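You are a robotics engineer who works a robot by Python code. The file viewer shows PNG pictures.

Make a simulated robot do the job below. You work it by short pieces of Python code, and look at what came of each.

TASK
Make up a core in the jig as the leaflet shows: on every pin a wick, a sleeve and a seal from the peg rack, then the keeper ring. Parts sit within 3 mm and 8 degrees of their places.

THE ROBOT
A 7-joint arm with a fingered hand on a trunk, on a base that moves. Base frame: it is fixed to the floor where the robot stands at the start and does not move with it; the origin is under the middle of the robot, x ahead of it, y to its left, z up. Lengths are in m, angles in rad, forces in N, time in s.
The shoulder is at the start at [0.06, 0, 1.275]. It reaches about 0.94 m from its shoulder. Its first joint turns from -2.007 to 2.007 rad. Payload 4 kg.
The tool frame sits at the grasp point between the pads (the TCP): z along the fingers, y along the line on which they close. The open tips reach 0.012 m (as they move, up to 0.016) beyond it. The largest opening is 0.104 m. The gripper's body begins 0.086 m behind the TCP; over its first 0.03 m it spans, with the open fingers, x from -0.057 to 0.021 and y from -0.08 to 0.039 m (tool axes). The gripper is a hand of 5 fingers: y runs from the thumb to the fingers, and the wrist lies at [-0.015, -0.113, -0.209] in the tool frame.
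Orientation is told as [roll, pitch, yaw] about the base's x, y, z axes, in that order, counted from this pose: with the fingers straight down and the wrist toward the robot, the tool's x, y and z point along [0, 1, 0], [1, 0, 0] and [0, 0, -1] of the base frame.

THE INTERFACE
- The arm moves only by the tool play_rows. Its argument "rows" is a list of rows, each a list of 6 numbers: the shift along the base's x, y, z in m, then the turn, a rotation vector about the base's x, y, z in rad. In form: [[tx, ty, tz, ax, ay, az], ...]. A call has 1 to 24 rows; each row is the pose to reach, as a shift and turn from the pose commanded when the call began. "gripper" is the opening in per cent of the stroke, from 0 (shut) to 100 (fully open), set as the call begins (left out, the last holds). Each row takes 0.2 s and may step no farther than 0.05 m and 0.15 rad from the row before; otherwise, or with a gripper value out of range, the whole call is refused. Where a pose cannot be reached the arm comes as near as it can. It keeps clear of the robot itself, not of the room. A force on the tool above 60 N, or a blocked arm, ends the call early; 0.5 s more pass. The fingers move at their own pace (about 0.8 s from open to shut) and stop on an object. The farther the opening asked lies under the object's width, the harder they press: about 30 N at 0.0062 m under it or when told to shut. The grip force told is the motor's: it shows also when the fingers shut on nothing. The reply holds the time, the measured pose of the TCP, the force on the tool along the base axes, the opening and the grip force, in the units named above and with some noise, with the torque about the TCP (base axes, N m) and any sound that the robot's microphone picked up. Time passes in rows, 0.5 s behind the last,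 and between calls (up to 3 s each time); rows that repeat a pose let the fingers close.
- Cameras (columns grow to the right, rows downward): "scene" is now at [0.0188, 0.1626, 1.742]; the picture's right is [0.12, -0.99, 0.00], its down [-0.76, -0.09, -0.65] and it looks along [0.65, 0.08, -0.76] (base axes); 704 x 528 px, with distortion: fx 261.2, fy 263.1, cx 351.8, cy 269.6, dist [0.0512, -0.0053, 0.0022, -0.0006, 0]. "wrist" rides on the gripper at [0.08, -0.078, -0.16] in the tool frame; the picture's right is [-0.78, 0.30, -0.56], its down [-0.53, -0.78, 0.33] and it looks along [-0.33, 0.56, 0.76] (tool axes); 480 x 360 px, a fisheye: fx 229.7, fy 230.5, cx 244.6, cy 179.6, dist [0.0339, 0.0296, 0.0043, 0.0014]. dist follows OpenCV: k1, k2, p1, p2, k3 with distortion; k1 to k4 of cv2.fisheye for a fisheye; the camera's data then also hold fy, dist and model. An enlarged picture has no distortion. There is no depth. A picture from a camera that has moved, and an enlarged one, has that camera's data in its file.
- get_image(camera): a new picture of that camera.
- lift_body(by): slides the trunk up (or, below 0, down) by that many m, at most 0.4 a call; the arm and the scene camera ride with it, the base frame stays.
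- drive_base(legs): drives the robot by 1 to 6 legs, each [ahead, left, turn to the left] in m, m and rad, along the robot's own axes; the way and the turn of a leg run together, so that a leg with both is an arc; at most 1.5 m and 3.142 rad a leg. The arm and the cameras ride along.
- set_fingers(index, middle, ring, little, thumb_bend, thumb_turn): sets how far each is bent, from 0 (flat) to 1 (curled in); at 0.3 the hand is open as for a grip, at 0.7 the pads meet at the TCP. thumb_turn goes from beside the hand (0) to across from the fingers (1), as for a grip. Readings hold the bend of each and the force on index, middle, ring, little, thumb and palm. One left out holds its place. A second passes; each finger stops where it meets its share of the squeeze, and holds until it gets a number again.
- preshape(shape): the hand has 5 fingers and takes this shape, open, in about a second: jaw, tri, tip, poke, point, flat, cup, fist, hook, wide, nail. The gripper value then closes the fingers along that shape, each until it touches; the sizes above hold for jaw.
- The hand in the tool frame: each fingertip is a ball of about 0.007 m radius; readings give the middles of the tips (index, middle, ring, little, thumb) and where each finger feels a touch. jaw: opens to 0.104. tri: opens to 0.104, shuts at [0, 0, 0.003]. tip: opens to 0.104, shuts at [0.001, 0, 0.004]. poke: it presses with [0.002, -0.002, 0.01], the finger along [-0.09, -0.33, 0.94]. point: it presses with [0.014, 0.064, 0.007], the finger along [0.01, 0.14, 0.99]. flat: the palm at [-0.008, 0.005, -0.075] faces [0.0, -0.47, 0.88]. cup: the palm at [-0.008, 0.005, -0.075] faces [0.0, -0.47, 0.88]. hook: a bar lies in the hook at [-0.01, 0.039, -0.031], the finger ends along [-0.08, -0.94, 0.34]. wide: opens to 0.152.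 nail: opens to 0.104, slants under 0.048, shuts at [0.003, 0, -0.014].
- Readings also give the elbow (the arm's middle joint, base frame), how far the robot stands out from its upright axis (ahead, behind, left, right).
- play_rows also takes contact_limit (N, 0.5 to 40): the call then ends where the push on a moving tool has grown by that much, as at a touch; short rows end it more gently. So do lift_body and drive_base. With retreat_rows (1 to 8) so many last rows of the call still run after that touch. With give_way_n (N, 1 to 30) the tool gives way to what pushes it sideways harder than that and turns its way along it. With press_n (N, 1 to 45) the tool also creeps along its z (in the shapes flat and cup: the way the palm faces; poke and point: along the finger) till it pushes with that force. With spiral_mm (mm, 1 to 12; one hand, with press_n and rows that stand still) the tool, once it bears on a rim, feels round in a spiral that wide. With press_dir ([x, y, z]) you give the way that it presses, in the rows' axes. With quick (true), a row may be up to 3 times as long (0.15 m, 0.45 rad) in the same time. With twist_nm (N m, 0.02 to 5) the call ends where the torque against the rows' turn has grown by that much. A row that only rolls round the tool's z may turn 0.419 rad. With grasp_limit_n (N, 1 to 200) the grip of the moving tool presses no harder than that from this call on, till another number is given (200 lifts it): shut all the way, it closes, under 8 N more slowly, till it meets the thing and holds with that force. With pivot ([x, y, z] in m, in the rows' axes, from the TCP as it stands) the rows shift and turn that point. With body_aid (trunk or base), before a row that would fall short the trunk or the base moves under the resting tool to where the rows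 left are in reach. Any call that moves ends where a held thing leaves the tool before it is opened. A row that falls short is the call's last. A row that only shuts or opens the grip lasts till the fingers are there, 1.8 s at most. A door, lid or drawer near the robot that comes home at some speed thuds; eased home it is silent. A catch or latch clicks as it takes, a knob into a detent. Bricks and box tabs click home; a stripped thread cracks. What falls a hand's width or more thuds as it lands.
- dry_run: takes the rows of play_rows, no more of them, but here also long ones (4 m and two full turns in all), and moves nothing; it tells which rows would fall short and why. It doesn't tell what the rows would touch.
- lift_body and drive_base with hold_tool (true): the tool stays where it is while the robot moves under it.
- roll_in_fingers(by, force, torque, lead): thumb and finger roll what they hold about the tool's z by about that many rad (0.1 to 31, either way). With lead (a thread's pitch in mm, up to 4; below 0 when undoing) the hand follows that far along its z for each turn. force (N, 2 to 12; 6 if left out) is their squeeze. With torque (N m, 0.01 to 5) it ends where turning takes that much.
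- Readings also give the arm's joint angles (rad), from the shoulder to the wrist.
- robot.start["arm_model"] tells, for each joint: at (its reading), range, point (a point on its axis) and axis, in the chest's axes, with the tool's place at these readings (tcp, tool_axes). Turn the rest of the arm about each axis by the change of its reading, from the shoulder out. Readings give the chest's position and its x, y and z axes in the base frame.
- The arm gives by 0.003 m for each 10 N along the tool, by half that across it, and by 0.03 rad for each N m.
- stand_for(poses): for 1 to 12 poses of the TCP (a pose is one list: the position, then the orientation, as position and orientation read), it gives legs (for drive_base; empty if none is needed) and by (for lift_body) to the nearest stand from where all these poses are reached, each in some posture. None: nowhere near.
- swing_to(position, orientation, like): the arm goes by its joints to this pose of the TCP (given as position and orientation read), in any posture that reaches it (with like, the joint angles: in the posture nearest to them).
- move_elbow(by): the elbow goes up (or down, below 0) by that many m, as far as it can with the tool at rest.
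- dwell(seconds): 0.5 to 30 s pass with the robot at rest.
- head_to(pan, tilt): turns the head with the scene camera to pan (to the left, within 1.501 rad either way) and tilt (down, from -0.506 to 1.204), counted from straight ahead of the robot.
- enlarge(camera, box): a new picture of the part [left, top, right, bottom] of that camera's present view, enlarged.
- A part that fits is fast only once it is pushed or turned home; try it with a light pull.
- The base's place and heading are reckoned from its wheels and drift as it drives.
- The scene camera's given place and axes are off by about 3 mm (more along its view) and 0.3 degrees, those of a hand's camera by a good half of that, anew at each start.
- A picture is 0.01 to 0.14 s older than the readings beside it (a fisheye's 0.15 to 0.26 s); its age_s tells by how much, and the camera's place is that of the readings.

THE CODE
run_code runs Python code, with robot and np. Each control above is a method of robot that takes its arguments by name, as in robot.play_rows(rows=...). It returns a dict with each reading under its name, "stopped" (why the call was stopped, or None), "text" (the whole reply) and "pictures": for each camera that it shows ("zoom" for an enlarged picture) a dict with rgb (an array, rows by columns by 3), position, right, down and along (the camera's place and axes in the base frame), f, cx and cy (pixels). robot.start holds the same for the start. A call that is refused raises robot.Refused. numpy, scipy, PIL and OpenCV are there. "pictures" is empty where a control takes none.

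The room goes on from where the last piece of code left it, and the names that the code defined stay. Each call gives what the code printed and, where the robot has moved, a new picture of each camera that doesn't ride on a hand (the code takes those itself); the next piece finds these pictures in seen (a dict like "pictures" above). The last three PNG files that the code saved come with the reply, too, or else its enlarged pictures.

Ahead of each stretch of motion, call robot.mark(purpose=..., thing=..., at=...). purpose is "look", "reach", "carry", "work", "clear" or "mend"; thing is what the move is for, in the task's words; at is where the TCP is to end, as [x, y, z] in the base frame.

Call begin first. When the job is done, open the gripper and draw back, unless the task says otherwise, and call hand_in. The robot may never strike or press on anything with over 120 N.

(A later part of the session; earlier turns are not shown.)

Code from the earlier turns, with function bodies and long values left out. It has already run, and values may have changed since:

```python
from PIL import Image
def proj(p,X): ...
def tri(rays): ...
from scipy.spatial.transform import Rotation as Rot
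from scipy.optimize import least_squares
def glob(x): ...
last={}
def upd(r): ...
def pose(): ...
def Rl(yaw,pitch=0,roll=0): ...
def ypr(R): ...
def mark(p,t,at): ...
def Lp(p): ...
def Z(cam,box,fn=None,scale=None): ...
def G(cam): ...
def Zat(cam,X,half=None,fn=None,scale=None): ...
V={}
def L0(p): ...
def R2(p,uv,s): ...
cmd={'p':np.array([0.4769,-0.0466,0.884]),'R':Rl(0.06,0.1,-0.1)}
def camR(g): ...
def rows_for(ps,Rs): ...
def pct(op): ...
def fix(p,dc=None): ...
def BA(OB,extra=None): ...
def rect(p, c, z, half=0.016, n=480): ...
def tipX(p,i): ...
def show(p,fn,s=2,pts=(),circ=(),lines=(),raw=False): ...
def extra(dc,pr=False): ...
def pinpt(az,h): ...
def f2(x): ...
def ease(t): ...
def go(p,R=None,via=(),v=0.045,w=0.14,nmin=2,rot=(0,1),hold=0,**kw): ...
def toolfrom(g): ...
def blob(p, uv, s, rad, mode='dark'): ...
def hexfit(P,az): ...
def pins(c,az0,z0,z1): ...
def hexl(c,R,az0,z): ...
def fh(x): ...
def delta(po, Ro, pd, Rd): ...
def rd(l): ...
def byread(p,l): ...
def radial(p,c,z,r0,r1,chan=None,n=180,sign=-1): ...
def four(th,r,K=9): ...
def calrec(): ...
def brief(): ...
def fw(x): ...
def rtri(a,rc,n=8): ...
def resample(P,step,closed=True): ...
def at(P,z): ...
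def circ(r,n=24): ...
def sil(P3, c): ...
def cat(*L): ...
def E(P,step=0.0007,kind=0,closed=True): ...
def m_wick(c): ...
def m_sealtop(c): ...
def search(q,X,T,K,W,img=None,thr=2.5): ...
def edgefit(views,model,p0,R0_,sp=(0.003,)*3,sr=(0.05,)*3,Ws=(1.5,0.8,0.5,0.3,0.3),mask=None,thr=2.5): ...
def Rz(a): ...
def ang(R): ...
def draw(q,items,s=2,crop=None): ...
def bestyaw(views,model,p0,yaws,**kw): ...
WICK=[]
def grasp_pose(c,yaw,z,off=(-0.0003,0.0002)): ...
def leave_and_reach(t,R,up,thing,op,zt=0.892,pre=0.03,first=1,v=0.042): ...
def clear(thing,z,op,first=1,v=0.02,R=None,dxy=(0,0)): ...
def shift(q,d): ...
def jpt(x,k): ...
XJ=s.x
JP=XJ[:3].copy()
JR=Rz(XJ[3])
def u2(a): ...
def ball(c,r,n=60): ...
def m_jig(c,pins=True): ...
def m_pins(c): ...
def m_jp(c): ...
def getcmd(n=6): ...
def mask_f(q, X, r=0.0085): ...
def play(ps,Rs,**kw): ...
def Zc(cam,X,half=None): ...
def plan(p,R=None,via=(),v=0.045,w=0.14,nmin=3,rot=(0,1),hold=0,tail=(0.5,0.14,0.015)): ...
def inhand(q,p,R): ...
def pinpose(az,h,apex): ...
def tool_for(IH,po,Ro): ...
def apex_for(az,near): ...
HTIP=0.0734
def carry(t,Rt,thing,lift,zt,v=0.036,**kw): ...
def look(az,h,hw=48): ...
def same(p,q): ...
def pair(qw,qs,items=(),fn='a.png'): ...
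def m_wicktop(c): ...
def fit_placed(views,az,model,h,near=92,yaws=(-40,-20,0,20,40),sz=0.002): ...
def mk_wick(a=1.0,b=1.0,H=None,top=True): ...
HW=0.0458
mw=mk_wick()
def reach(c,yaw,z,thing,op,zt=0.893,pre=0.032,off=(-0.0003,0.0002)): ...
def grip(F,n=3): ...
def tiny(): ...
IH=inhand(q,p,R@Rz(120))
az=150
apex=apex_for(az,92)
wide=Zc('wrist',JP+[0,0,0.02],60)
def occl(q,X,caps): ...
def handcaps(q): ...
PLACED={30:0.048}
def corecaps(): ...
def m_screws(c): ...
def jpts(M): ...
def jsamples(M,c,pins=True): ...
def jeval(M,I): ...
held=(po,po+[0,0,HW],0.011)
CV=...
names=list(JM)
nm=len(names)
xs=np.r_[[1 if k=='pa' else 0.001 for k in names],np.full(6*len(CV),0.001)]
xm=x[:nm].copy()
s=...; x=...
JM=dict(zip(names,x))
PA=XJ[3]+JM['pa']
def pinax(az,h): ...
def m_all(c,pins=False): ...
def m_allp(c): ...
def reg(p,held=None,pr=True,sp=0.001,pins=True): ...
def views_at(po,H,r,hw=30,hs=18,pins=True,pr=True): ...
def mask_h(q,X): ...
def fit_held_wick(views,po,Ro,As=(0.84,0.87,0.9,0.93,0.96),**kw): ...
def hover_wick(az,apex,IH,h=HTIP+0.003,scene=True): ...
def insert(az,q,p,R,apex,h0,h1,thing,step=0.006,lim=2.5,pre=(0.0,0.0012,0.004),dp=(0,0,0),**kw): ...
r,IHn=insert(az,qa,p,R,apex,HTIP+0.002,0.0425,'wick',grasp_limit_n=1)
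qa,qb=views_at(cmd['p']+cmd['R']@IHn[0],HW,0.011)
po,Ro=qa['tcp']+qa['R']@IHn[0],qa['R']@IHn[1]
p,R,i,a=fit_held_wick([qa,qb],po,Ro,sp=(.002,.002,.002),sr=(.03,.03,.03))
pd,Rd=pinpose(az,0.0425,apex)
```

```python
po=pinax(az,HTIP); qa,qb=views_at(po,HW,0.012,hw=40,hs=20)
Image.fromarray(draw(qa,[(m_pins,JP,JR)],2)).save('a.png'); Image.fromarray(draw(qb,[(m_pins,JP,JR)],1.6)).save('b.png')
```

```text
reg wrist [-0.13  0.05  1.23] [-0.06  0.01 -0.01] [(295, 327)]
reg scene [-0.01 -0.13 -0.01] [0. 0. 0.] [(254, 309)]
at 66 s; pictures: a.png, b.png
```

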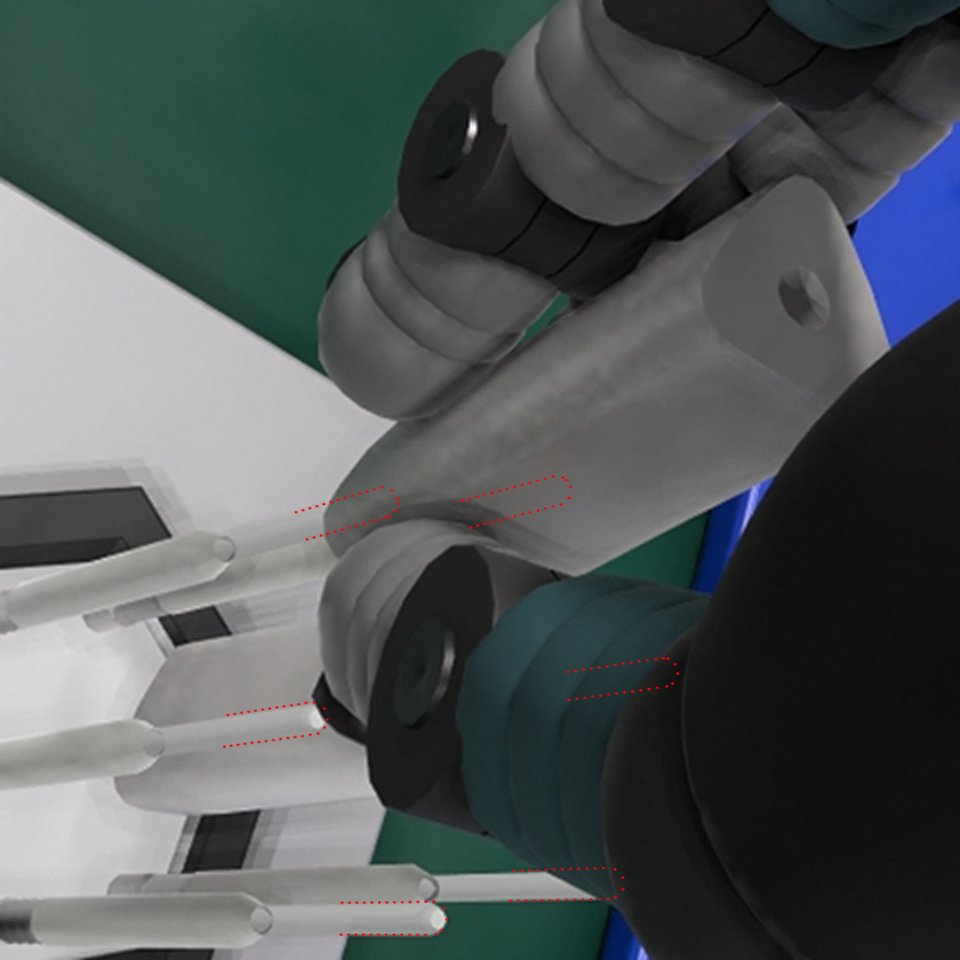

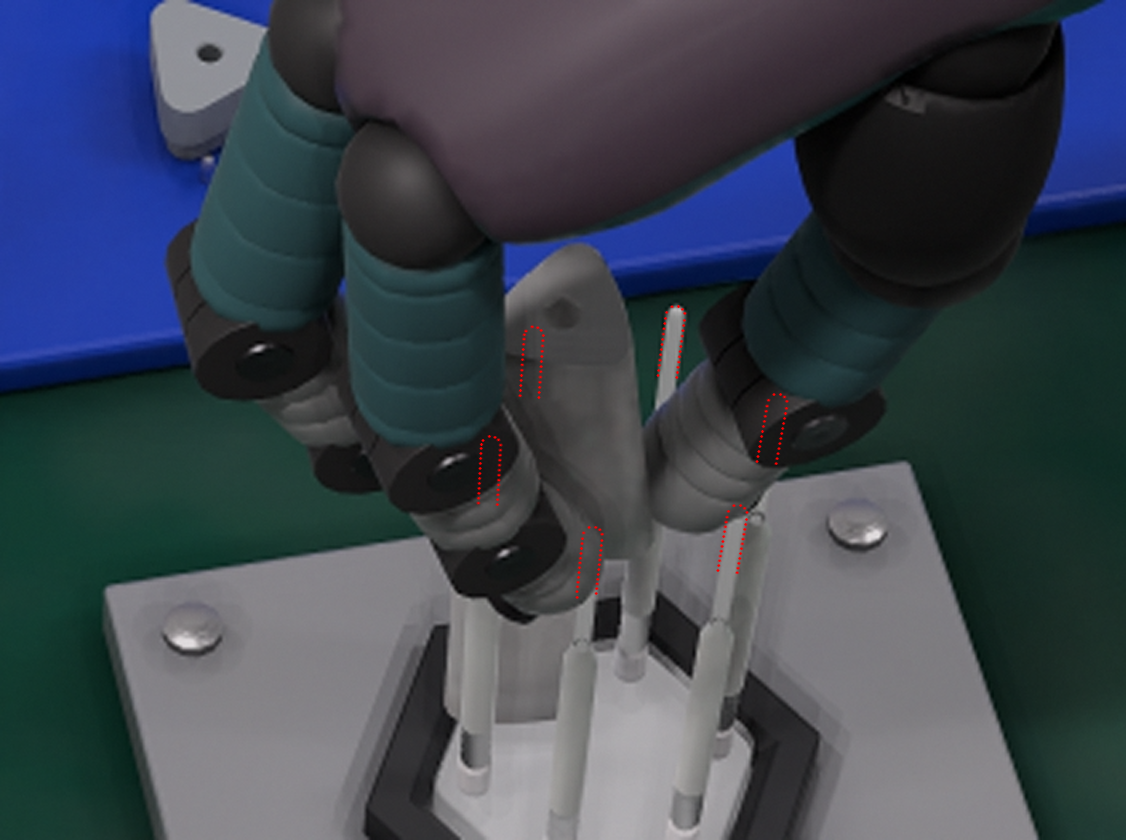

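```python
top,e=tri([R2(qa,(805,298),2),R2(qb,(562,313),1.6)]); print(top,e)
tip=pinax(az,HTIP); d=(top-tip)/np.linalg.norm(top-tip); print('len',np.linalg.norm(top-tip))
v=np.cross([0,0,1],d); Ro=Rot.from_rotvec(v/np.linalg.norm(v)*np.arcsin(np.linalg.norm(v))).as_matrix()@Rz(92)
p,R,i,a=fit_held_wick([qa,qb],top-d*HW,Ro,sp=(.002,.002,.002),sr=(.06,.06,.1),As=(0.87,0.93,1.0))
print('bottom - tip',(p-tip)*1000,ang(R),a,i['in'],'tip in wick frame',R.T@(pinax(az,0.0721)-p)*1000)
print('in tool',inhand(qa,p,R)[0]*1000,inhand(qa,p+R@[0,0,HW],R)[0]*1000)
pair(qa,qb,[(mk_wick(*a),p,R)])
```

```text
[0.4776 0.0136 0.9162] [0.00012404151984926617, 0.0001240415198491284]
len 0.04507239524000699
  spread [0.73 0.29 0.81]
bottom - tip [ 3.3677  0.2465 -0.7784] [-5.2243  9.0422 97.0119] (1.0, 0.97) [(103, 175), (70, 184)] tip in wick frame [ 0.2288  3.3778 -0.1849]
in tool [-2.9101 -0.3679 13.5455] [ -1.8116   6.5307 -31.7186]
at 66 s; pictures: a.png
```

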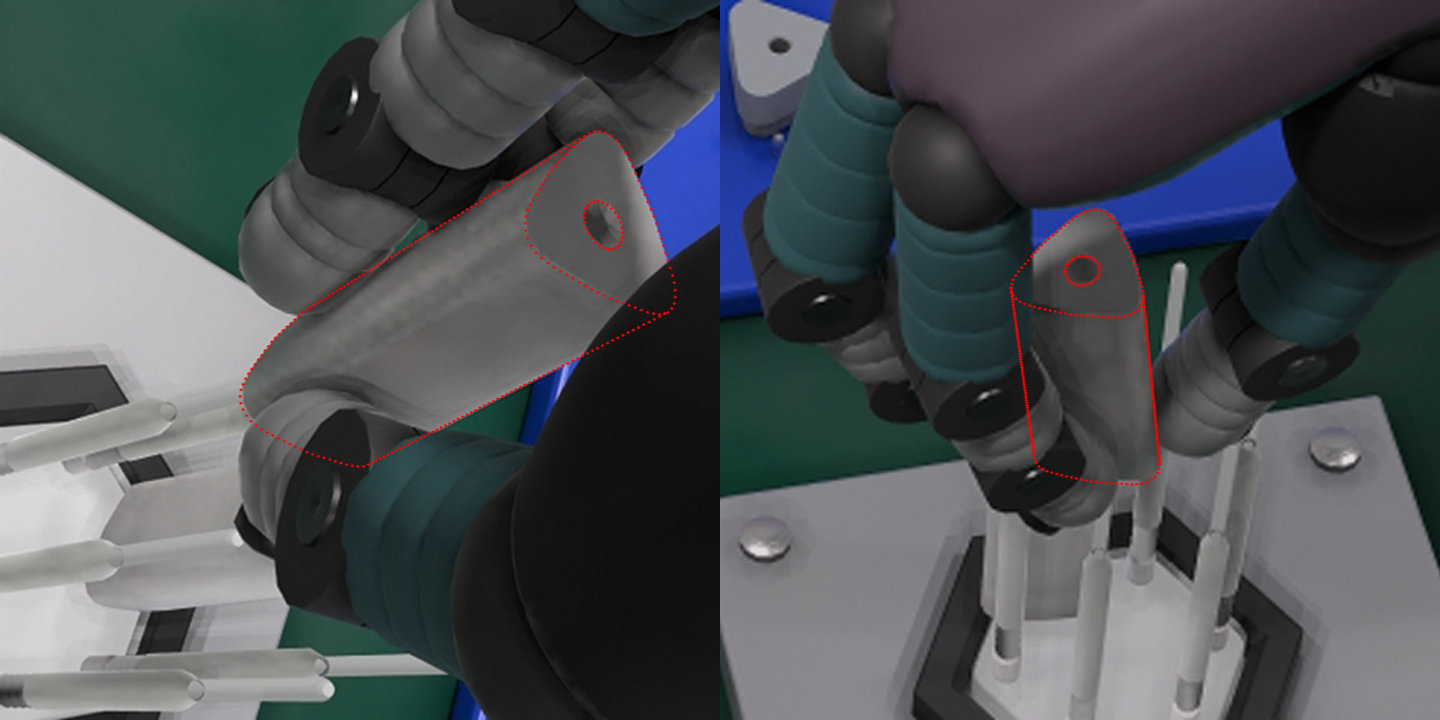

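```python
mark('mend','wick',cmd['p'])
r=grip(3.5,n=2)
qa,qb=views_at(pinax(az,HTIP),HW,0.012,hw=40,hs=20)
p,R,i,a=fit_held_wick([qa,qb],p,R,sp=(.002,.002,.002),sr=(.06,.06,.1),As=(0.82,0.87,0.93))
IH=inhand(qa,p,R); print('in tool',IH[0]*1000,ang(Rl(0)@IH[1]),a,i['in'])
pair(qa,qb,[(mk_wick(*a),p,R)])
```

```text
t 66.8 tcp [0.4796 0.0059 0.8845] [90.76 -0.34 -4.93] err [ 1.  -1.1  1.5] F [ 0.3 -0.2 -0.2] open 0.0048 ff [1.0, 1.6, 2.6]
  > touch: [[0.0036, 0.0043, 0.0036], [-0.0048, 0.0075, 0.0039], -, -, [0.0014, -0.0055, 0.0044]]
tips [[0.0087, 0.006, 0.0037], [-0.009, 0.0104, 0.0043], [0.0001, -0.0112, 0.0035]]
reg wrist [-0.19 -0.14  0.49] [-0.08 -0.03 -0.  ] [(296, 329)]
reg scene [ 0.01 -0.04 -0.04] [0. 0. 0.] [(252, 307)]
  spread [0.23 0.31 0.72]
in tool [-1.5976 -0.729  10.0893] [-0.7117  7.8993  1.41  ] (0.82, 0.97) [(72, 167), (79, 182)]
at 67 s; pictures: scene, a.png
```

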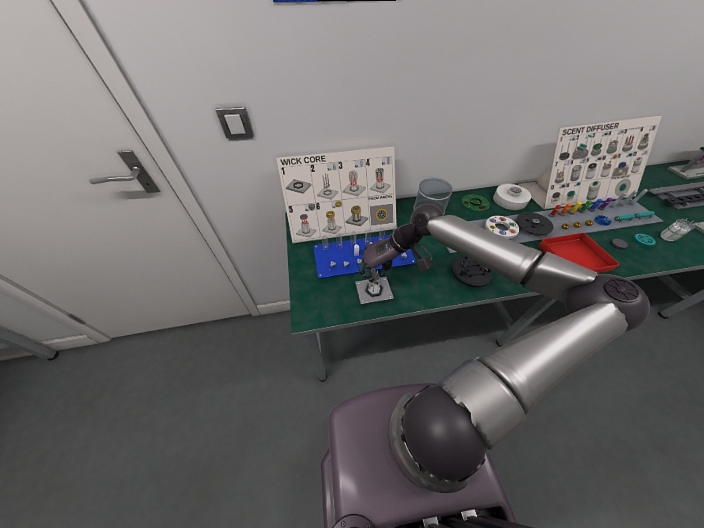

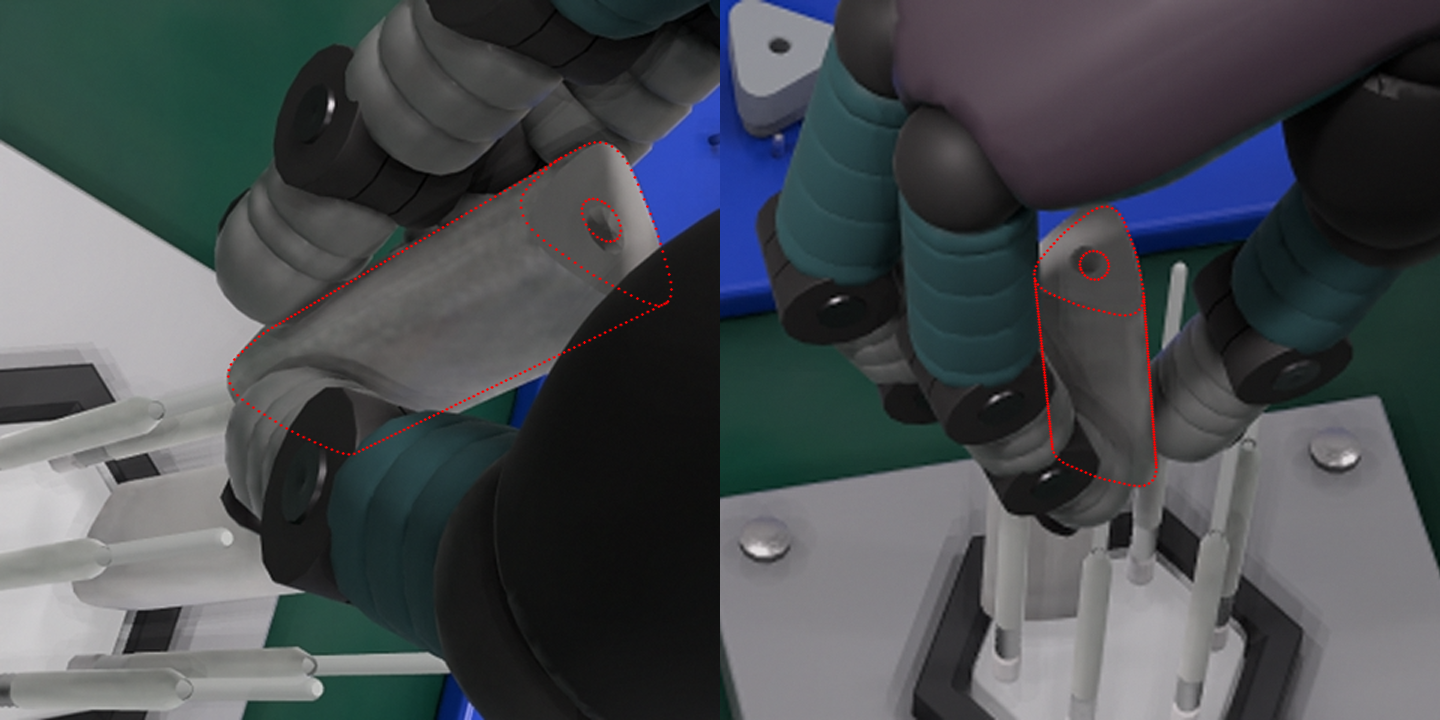

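```python
IH=(np.array([-0.0018,-0.0007,0.0115]),IH[1])
az=270; apex=apex_for(az,92)
t,Rt=tool_for(IH,*pinpose(az,HTIP+0.005,apex)); print(t,ypr(Rt))
mark('mend','wick',t)
r=go(t,Rt,via=[cmd['p']+[0,0,0.008],t+[0,0,0.006]],v=0.012,rot=(0.25,0.8))
qa,p,R=hover_wick(az,apex,IH,h=HTIP+0.005)
```

```text
[ 0.4939 -0.0204  0.8882] [90.7163 -9.2555  0.951 ]
t 68.9 tcp [ 0.4929 -0.0201  0.8888] [90.3  -9.22  1.15] err [-1.1  0.3  0.6] F [0.  0.  0.1] open 0.005 ff [1.1, 1.7, 2.5]
  > touch: [[0.0041, 0.0039, 0.0034], [-0.005, 0.0076, 0.0025], -, -, [0.0001, -0.0037, 0.0039]]
reg wrist [-1.1   0.85  2.22] [ 0.07  0.13 -0.13] [(249, 329)]
reg scene [ 0.04 -0.07 -0.01] [-0.  0.  0.] [(358, 443)]
  spread [0.13 0.1  0.22]
off [-0.86  1.12  1.6 ] [-0.1  1.2 -0.1] squash (0.84, 0.97) [(68, 155), (102, 165)] moved in hand [ 0.1  0.4 -0.6]
at 69 s; pictures: scene, a.png
```

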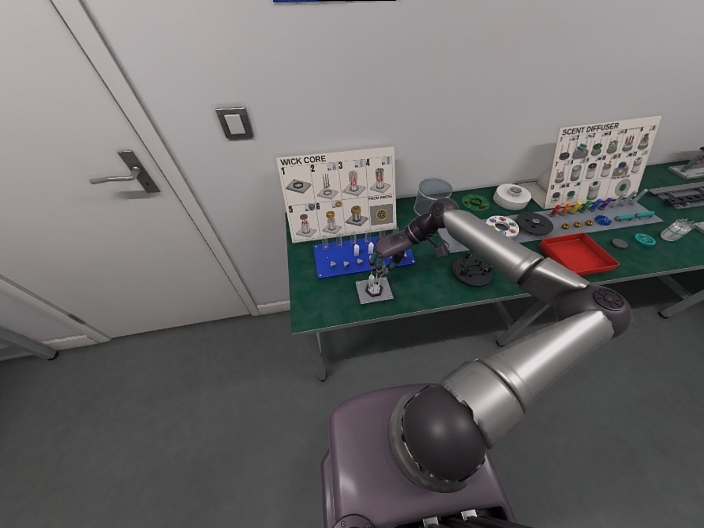

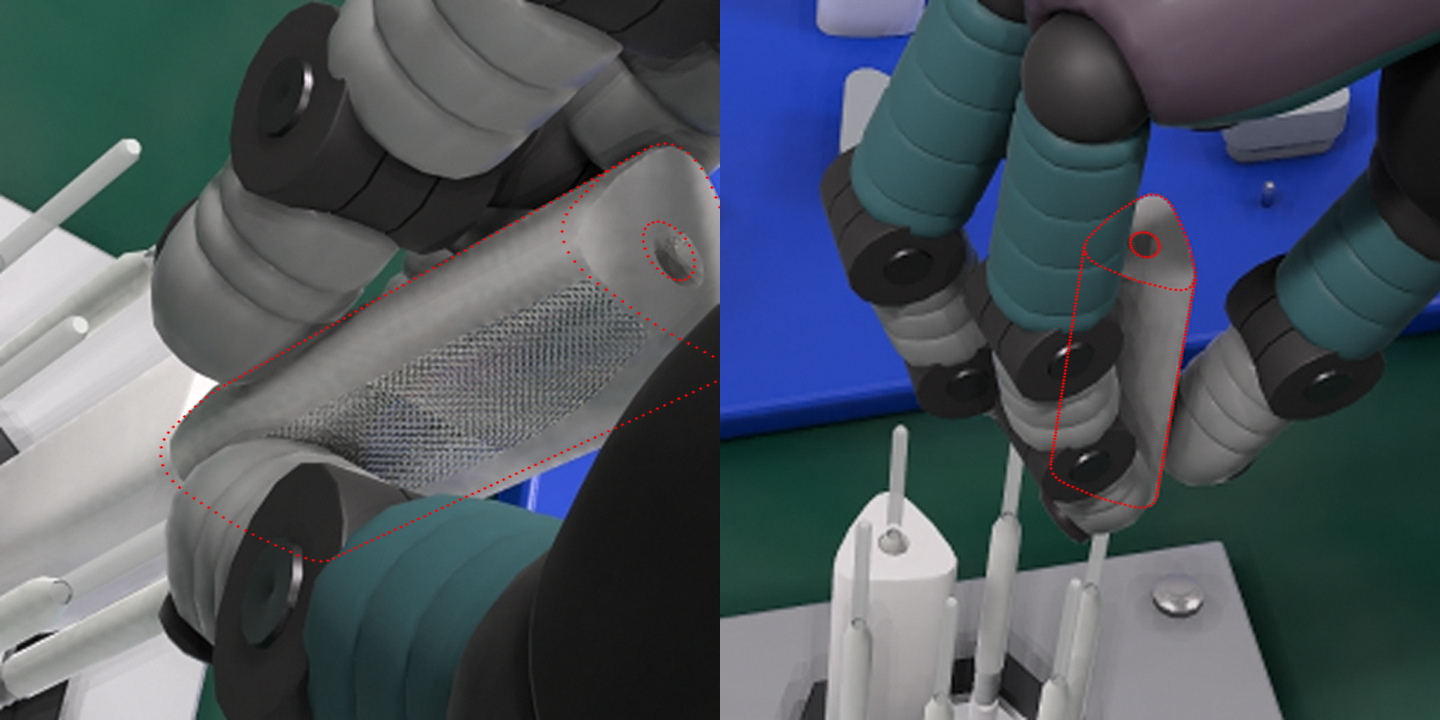

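```python
r,IHn=insert(az,qa,p,R,apex,HTIP+0.004,HTIP-0.0055,'wick',step=0.0015,lim=2,pre=(0,0.0015,0.003))
print(last['fingertips'])
qa,qb=views_at(cmd['p']+cmd['R']@IHn[0],HW,0.011)
po,Ro=qa['tcp']+qa['R']@IHn[0],qa['R']@IHn[1]
p,R,i,a=fit_held_wick([qa,qb],po,Ro,sp=(.002,.002,.002),sr=(.03,.03,.03),As=(0.8,0.84,0.88))
pd,Rd=pinpose(az,HTIP,apex); print('off',np.round((p-pd)*1000,2),np.round(ang(R@Rd.T),1),'squash',a,i['in'],'moved in hand',np.round((p-po)*1000,1))
pair(qa,qb,[(mk_wick(*a),p,R),(m_pins,JP,JR)])
```

```text
t 70.9 tcp [ 0.4938 -0.0222  0.8774] [90.99 -9.05 -0.23] err [-0.7 -1.   1.3] F [-0.1 -0.4  0.1] open 0.005 ff [1.6, 1.8, 2.4]
  > touch: [[0.0061, 0.0049, 0.0048], [-0.0051, 0.0079, 0.0026], -, -, [0.0, -0.0041, 0.0049]]
[[0.0087, 0.006, 0.0037], [-0.009, 0.0104, 0.0043], [-0.0246, -0.0057, -0.0613], [-0.036, -0.0073, -0.0668], [0.0, -0.0103, 0.0028]]
reg wrist [-0.18 -0.44  1.73] [-0.07 -0.07 -0.01] [(267, 308)]
reg scene [ 0.06 -0.07  0.01] [-0.  0.  0.] [(334, 432)]
  spread [0.14 0.1  0.25]
off [ 0.75 -0.63 -6.58] [0.3 0.1 0.3] squash (0.84, 0.97) [(63, 152), (102, 163)] moved in hand [ 0.1  0.4 -0.6]
at 71 s; pictures: scene, a.png
```

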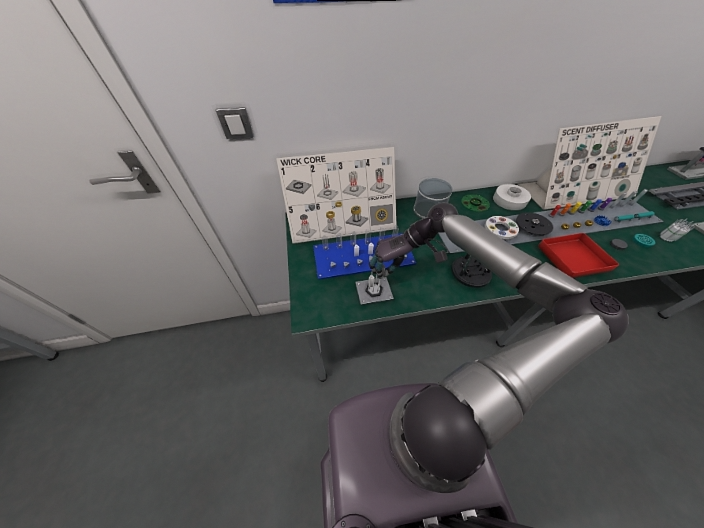

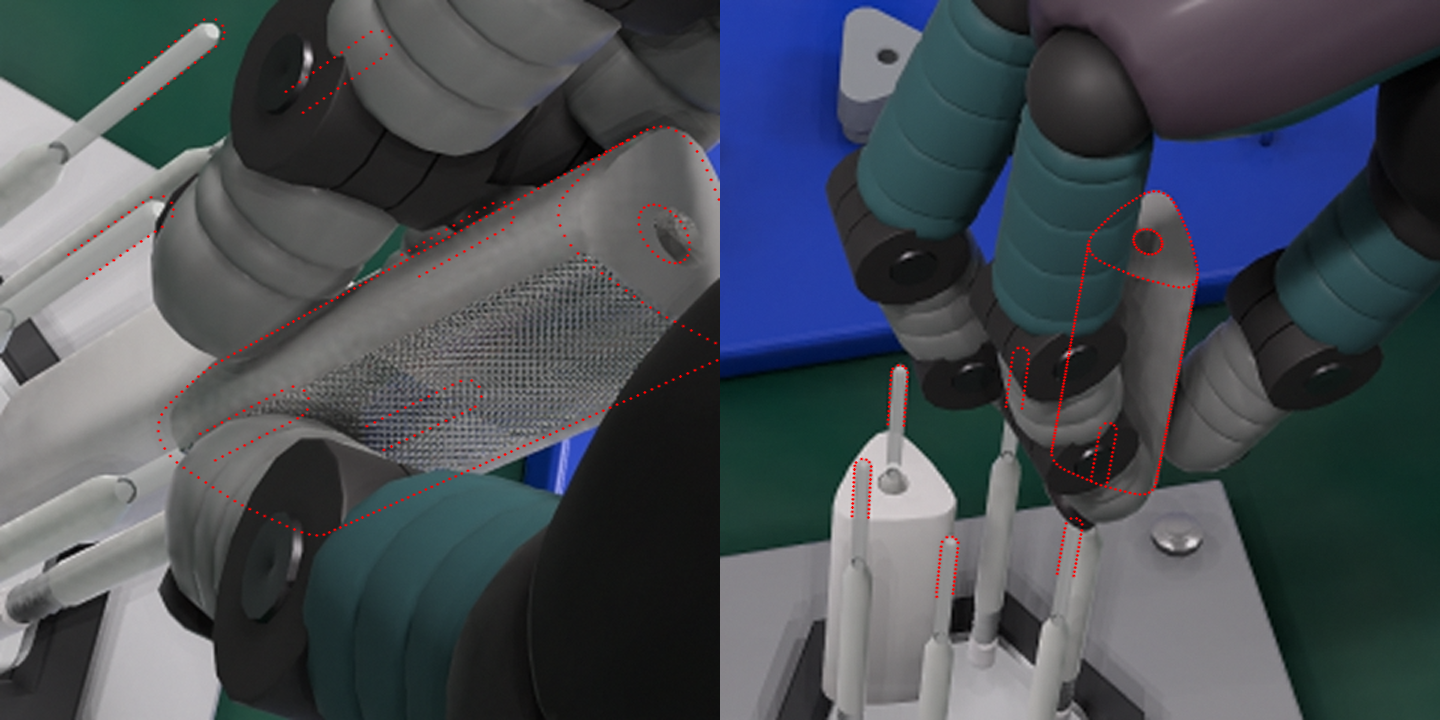

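```python
mark('clear','wick',cmd['p'])
r=play([cmd['p']],[cmd['R']],grasp_limit_n=1)
r=play([cmd['p']]*2,[cmd['R']]*2,gripper=pct(0.0115))
def views_core(h=0.03,hw=36,hs=20,pins=True):
    qw=reg(Zc('wrist',JP+[0,0,0.025],58),pins=pins,pr=False); qs=reg(Zc('scene',JP+[0,0,0.025],30),pins=pins,pr=False)
    for q_ in (qw,qs): q_['tcp'],q_['R']=qw['tcp_true'],qw['R_true']
    return same(Zc('wrist',JP+[0,0,h],hw),qw),same(Zc('scene',JP+[0,0,h],hs),qs)
def fit_placed(views,az,model,h,near=92,yaws=(-40,-20,0,20,40),sz=0.002,others=True):
    apex=apex_for(az,near); pd,Rd=pinpose(az,h,apex)
    def mk(q,X): return occl(q,X,handcaps(q)+[(pinax(a,0.003),pinax(a,hh-0.003),0.0075) for a,hh in PLACED.items() if a!=az])
    out=[edgefit(views,model,pd,Rd@Rz(a),sp=(.0005,.0005,sz),sr=(.01,.01,.3),Ws=(2,1,.5,.3,.3),thr=1.5,mask=mk) for a in yaws]
    p,R,i=max(out,key=lambda o:sum(x[0] for x in o[2]['in']))
    print('pin',az,'off',np.round((p-pd)*1000,2),'turn',np.round(ang(Rd.T@R),1),i['in']); return p,R
PLACED[270]=0.048
qa,qb=views_core(hw=44)
p,R=fit_placed([qa,qb],270,mw,0.0019); pair(qa,qb,[(mw,p,R)])
```

```text
t 71.7 tcp [ 0.4934 -0.0223  0.8772] [90.99 -9.05 -0.23] err [-1.1 -1.   1.1] F [-0.   0.5  0.9] open 0.0049 ff [2.1, 1.5, 1.2]
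  > touch: [[0.0069, 0.0062, 0.0059], [-0.0042, 0.0082, 0.0035], -, -, [-0.0002, -0.0047, 0.0042]]
t 73.0 tcp [ 0.494  -0.0225  0.8772] [90.99 -9.05 -0.23] err [-0.5 -1.2  1.1] F [ 0.  -0.4  0.6] open 0.0102 ff [1.8, 0.1, 0.1]
  > touch: [[0.0109, 0.0099, 0.009], -, -, -, -]
pin 270 off [-0.17  0.64 -2.81] turn [ -0.1   0.7 -23.9] [(52, 234), (23, 246)]
at 73 s; pictures: scene, a.png
```

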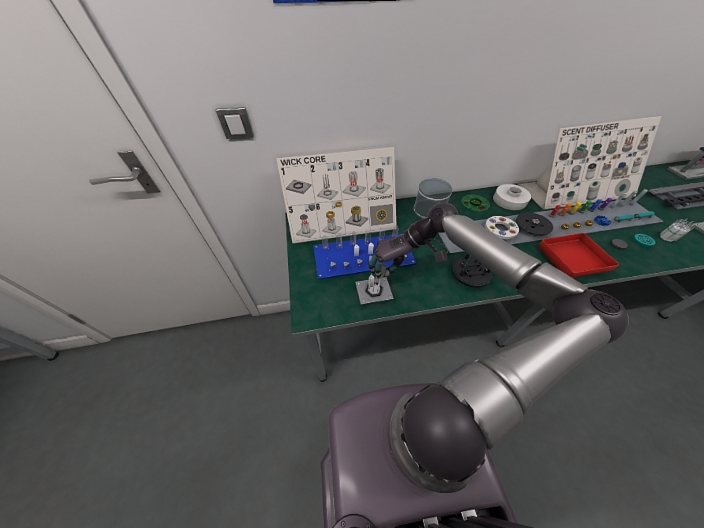

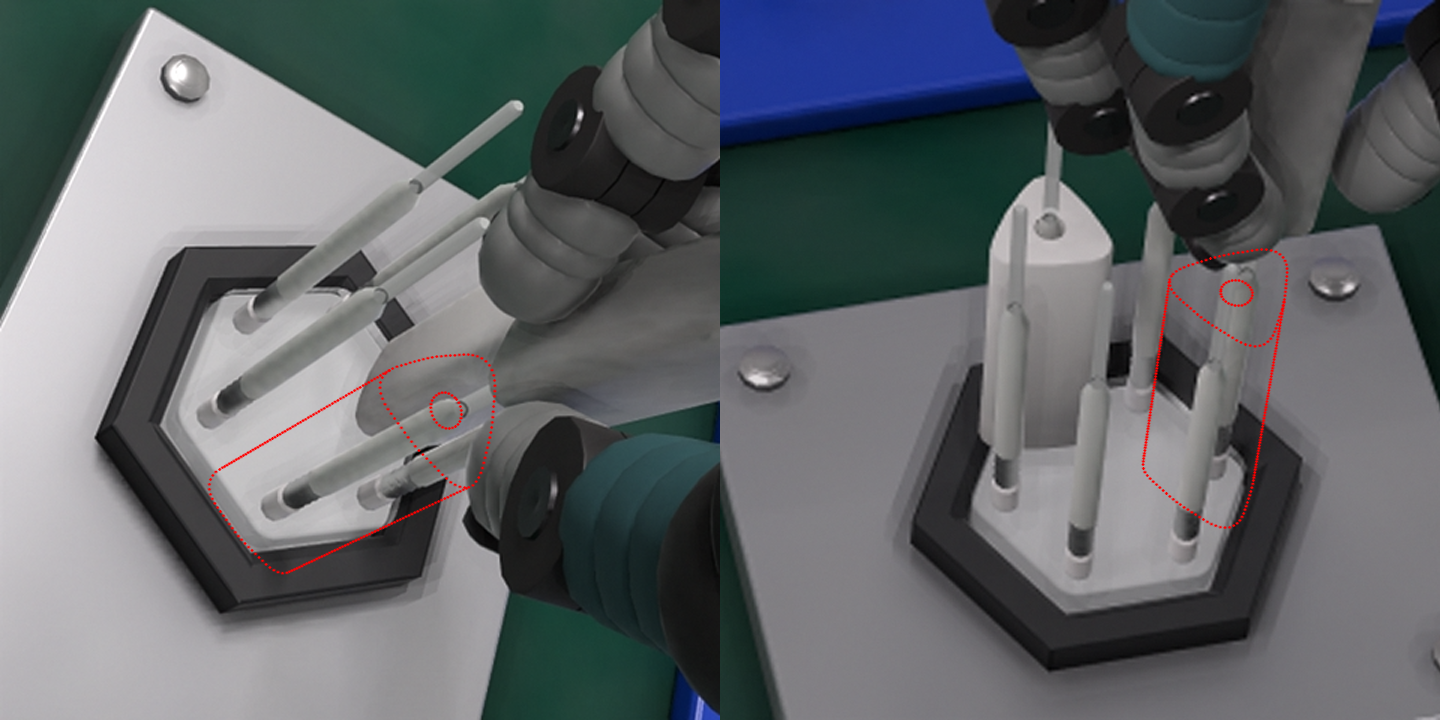

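```python
del PLACED[270]
print(last['fingertips'])
po=pinax(270,HTIP-0.006); qa,qb=views_at(po,HW,0.011,hw=36,hs=18)
p,R,i,a=fit_held_wick([qa,qb],po,pinpose(270,0,apex)[1],sp=(.002,.002,.003),sr=(.06,.06,.15),As=(0.9,0.95,1.0))
pd,Rd=pinpose(az,HTIP,apex); print('off',np.round((p-pd)*1000,2),np.round(ang(R@Rd.T),1),'squash',a,i['in'])
pair(qa,qb,[(mk_wick(*a),p,R),(m_pins,JP,JR)])
```

```text
[[0.0081, 0.0097, 0.0034], [-0.0093, 0.0144, 0.0037], [-0.0253, -0.0067, -0.0594], [-0.0366, -0.0077, -0.0646], [-0.001, -0.0141, 0.0032]]
reg wrist [-1.17 -1.08 -0.03] [-0.06 -0.03  0.  ] [(263, 300)]
reg scene [ 0.03 -0.12  0.01] [-0.  0.  0.] [(317, 428)]
  spread [0.09 0.09 0.21]
off [ 0.32  0.6  -3.97] [ 2.6 -2.5  5. ] squash (1.0, 0.97) [(41, 199), (73, 201)]
at 73 s; pictures: a.png
```

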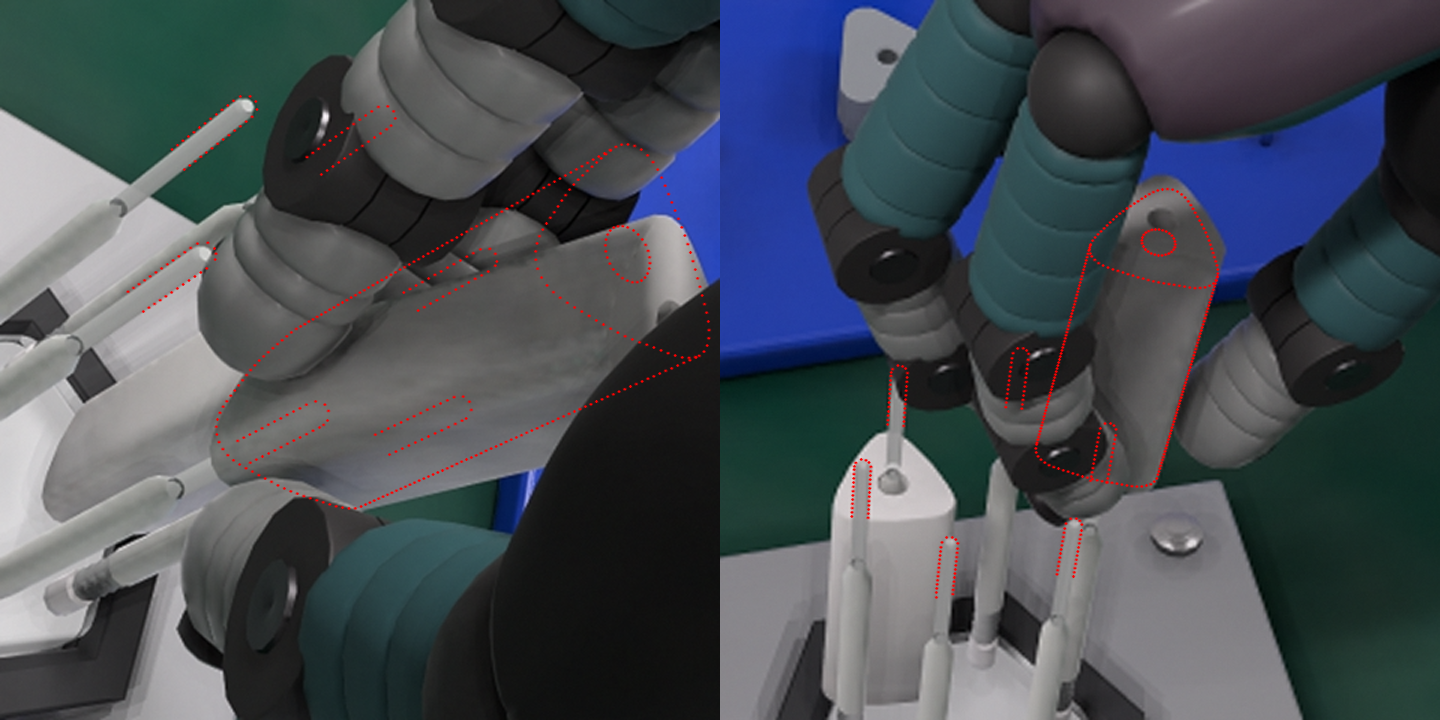

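```python
top,e=tri([R2(qa,(669,313),1.5),R2(qb,(1162-720+120,219),1.372)]); tip=pinax(270,HTIP); print((top-tip)*1000,e,np.linalg.norm(top-tip))
d=(top-tip)/np.linalg.norm(top-tip); v=np.cross([0,0,1],d); Ro=Rot.from_rotvec(v/np.linalg.norm(v)*np.arcsin(np.linalg.norm(v))).as_matrix()@Rz(92)
for dy in (-10,5,20):
    p,R,i=edgefit([qa,qb],mw,top-d*HW,Ro@Rz(dy),sp=(.002,)*3,sr=(.05,.05,.2),Ws=(2,1.3,.8,.5,.3,.3),mask=mask_f,thr=1.5)
    print('bottom-tip',np.round((p-tip)*1000,2),'axis',R[:,2],'yaw',ang(R)[2],i['in'],'tip in wick',np.round(R.T@(pinax(270,0.0721)-p)*1000,1))
pair(qa,qb,[(mw,p,R),(m_pins,JP,JR)])
```

```text
[ 3.9677 -4.5092 40.4756] [0.00041688079307216817, 0.0004168807930719763] 0.04091885139033567
bottom-tip [ 0.52  0.74 -5.9 ] axis [ 0.0793 -0.1292  0.9884] yaw 95.73792579146766 [(55, 203), (91, 207)] tip in wick [-0.   0.9  4.6]
bottom-tip [ 0.49  0.78 -5.93] axis [ 0.0825 -0.1298  0.9881] yaw 96.54852065075711 [(61, 203), (89, 207)] tip in wick [-0.   0.9  4.6]
bottom-tip [ 0.45  1.3  -5.24] axis [ 0.0631 -0.1225  0.9905] yaw 105.88715075962381 [(47, 208), (91, 205)] tip in wick [-0.6  0.9  4. ]
at 73 s; pictures: a.png
```

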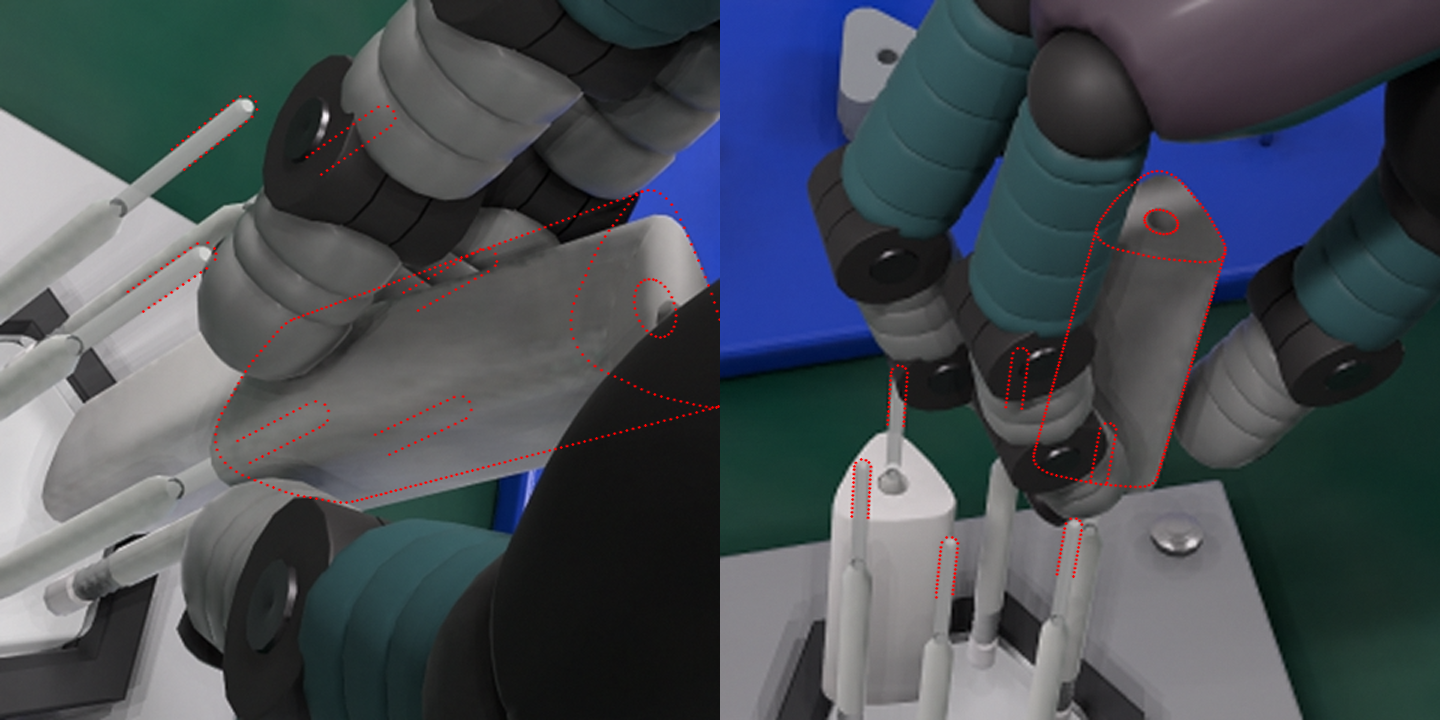

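```python
r=play([cmd['p']]*2+[cmd['p']+[0,0,0.001]],[cmd['R']]*3,gripper=pct(0.020))
PLACED[270]=0.048
qa,qb=views_core(hw=44)
p,R=fit_placed([qa,qb],270,mw,0.0019); pair(qa,qb,[(mw,p,R)])
```

```text
t 74.3 tcp [ 0.4936 -0.0219  0.8778] [90.99 -9.   -0.23] err [-0.9 -0.6  0.7] F [ 0.6 -0.3  0.1] open 0.0199 ff [0.1, 0.1, 0.0]
pin 270 off [ 0.1   0.14 -0.45] turn [ 0.   0.1 15.1] [(158, 227), (136, 245)]
at 74 s; pictures: scene, a.png
```

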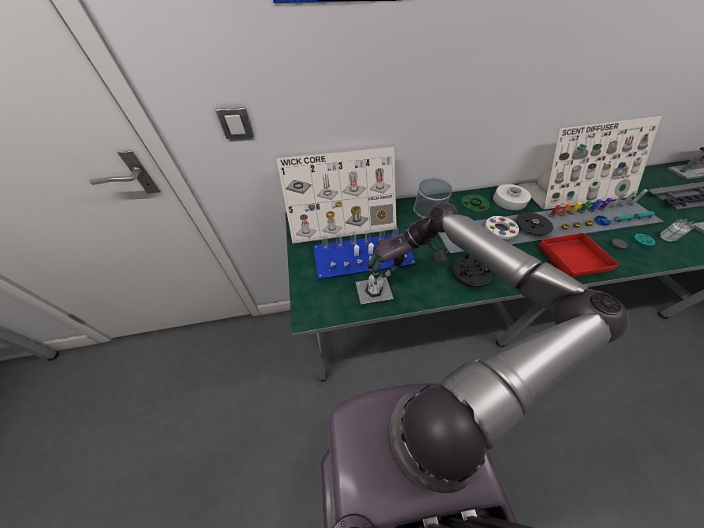

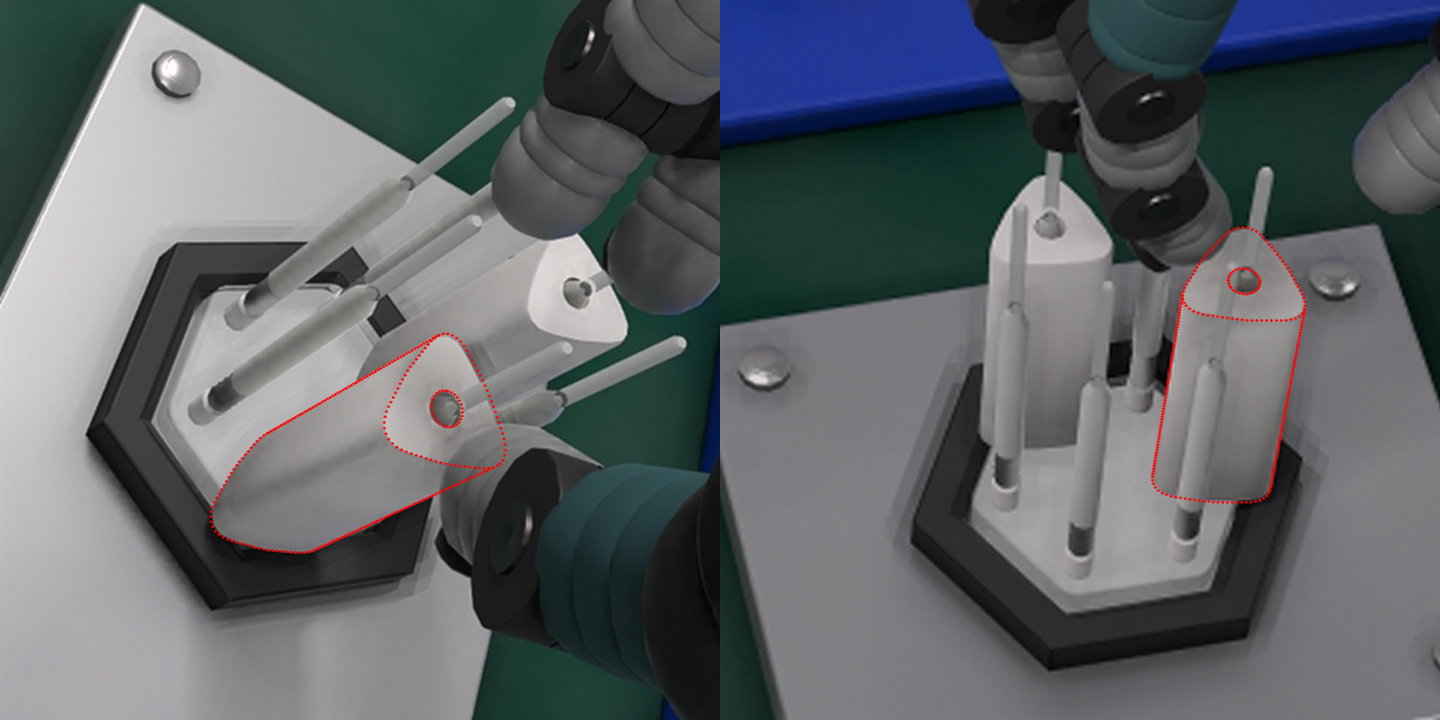

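```python
TURN={30:21.6,270:15.1}
def pick_wick(k,F=3.5):
    yaw=ang(WICK[k][1])[2]+120
    reach(WICK[k][0],yaw,0.8320,'wick',0.026)
    q=fix(Zc('wrist',WICK[k][0]+[0,0,0.025],36))
    p,R,i=edgefit([q],mw,*WICK[k],sp=(.003,.003,.0007),sr=(.003,.003,.05),Ws=(3,2,1,.5,.3,.3),mask=mask_f,thr=1.5)
    IH=inhand(q,p,R@Rz(120)); print('wick in tool',np.round(IH[0]*1000,1),'yaw',np.round(ang(R)[2]+120-yaw,1),i['in'])
    if np.hypot(*IH[0][:2])>0.0022: raise Exception('off')
    grip(F)
    return (np.array([IH[0][0]*0.5-0.0006,IH[0][1]*0.5-0.0002,IH[0][2]]),IH[1])
IH=pick_wick(2)
az=150; apex=apex_for(az,92)
t,Rt=tool_for(IH,*pinpose(az,HTIP+0.005,apex))
r=carry(t,Rt,'wick',0.035,t[2]+0.010)
def fit_held_wick(views,po,Ro,As=(0.8,0.83,0.86,0.9),**kw):
    out=[(edgefit(views,mk_wick(a,b),po,Ro,Ws=(2,1.3,.8,.5,.3,.3),mask=mask_f,thr=1.5,**kw),(a,b)) for a in As for b in (0.94,0.97,1.0)]
    out.sort(key=lambda o:-sum(x[0] for x in o[0][2]['in']))
    print('  spread',np.round(np.std([o[0][0] for o in out[:4]],0)*1000,2))
    (p,R,i),a=out[0]; return p,R,i,a
qa,p,R=hover_wick(az,apex,IH,h=HTIP+0.005)
```

```text
t 76.6 tcp [0.6618 0.0328 0.8322] [122.84   0.17   0.29] err [2.7 0.  0.2] F [1.3 0.5 0.1] open 0.0243 ff [0.0, 0.0, 0.0]
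wick in tool [ 1.4  0.9 43.9] yaw 1.2 [(205, 263)]
t 78.2 tcp [0.6618 0.0327 0.8319] [122.73   0.17   0.29] err [ 2.6 -0.  -0.1] F [-0.3  0.   0.2] open 0.0031 ff [1.7, 1.7, 3.3]
  > touch: [[0.0054, 0.0062, 0.0045], [-0.0039, 0.0082, 0.0035], -, -, [-0.0003, -0.0049, 0.0046]]
tips [[0.0089, 0.0081, 0.0044], [-0.0085, 0.0109, 0.0039], [-0.0018, -0.0104, 0.0036]]
t 81.1 tcp [0.4792 0.0077 0.9209] [91.04  0.86 -1.03] err [0.9 0.7 0.3] F [-0.6  0.   0.3] open 0.0034 ff [1.7, 2.0, 3.5]
  > touch: [[0.005, 0.0053, 0.0037], [-0.0038, 0.0065, 0.0031], -, -, [0.0003, -0.0044, 0.0026]]
reg wrist [-0.75  1.05  1.44] [-0.08  0.02 -0.03] [(297, 362)]
reg scene [ 0.07 -0.08  0.05] [-0.  0.  0.] [(309, 377)]
  spread [0.49 0.51 0.88]
off [-2.56  1.33  3.92] [2.  0.5 2. ] squash (0.8, 0.97) [(70, 120), (36, 160)] moved in hand [-1.8  0.2  2.5]
at 81 s; pictures: scene, a.png
```

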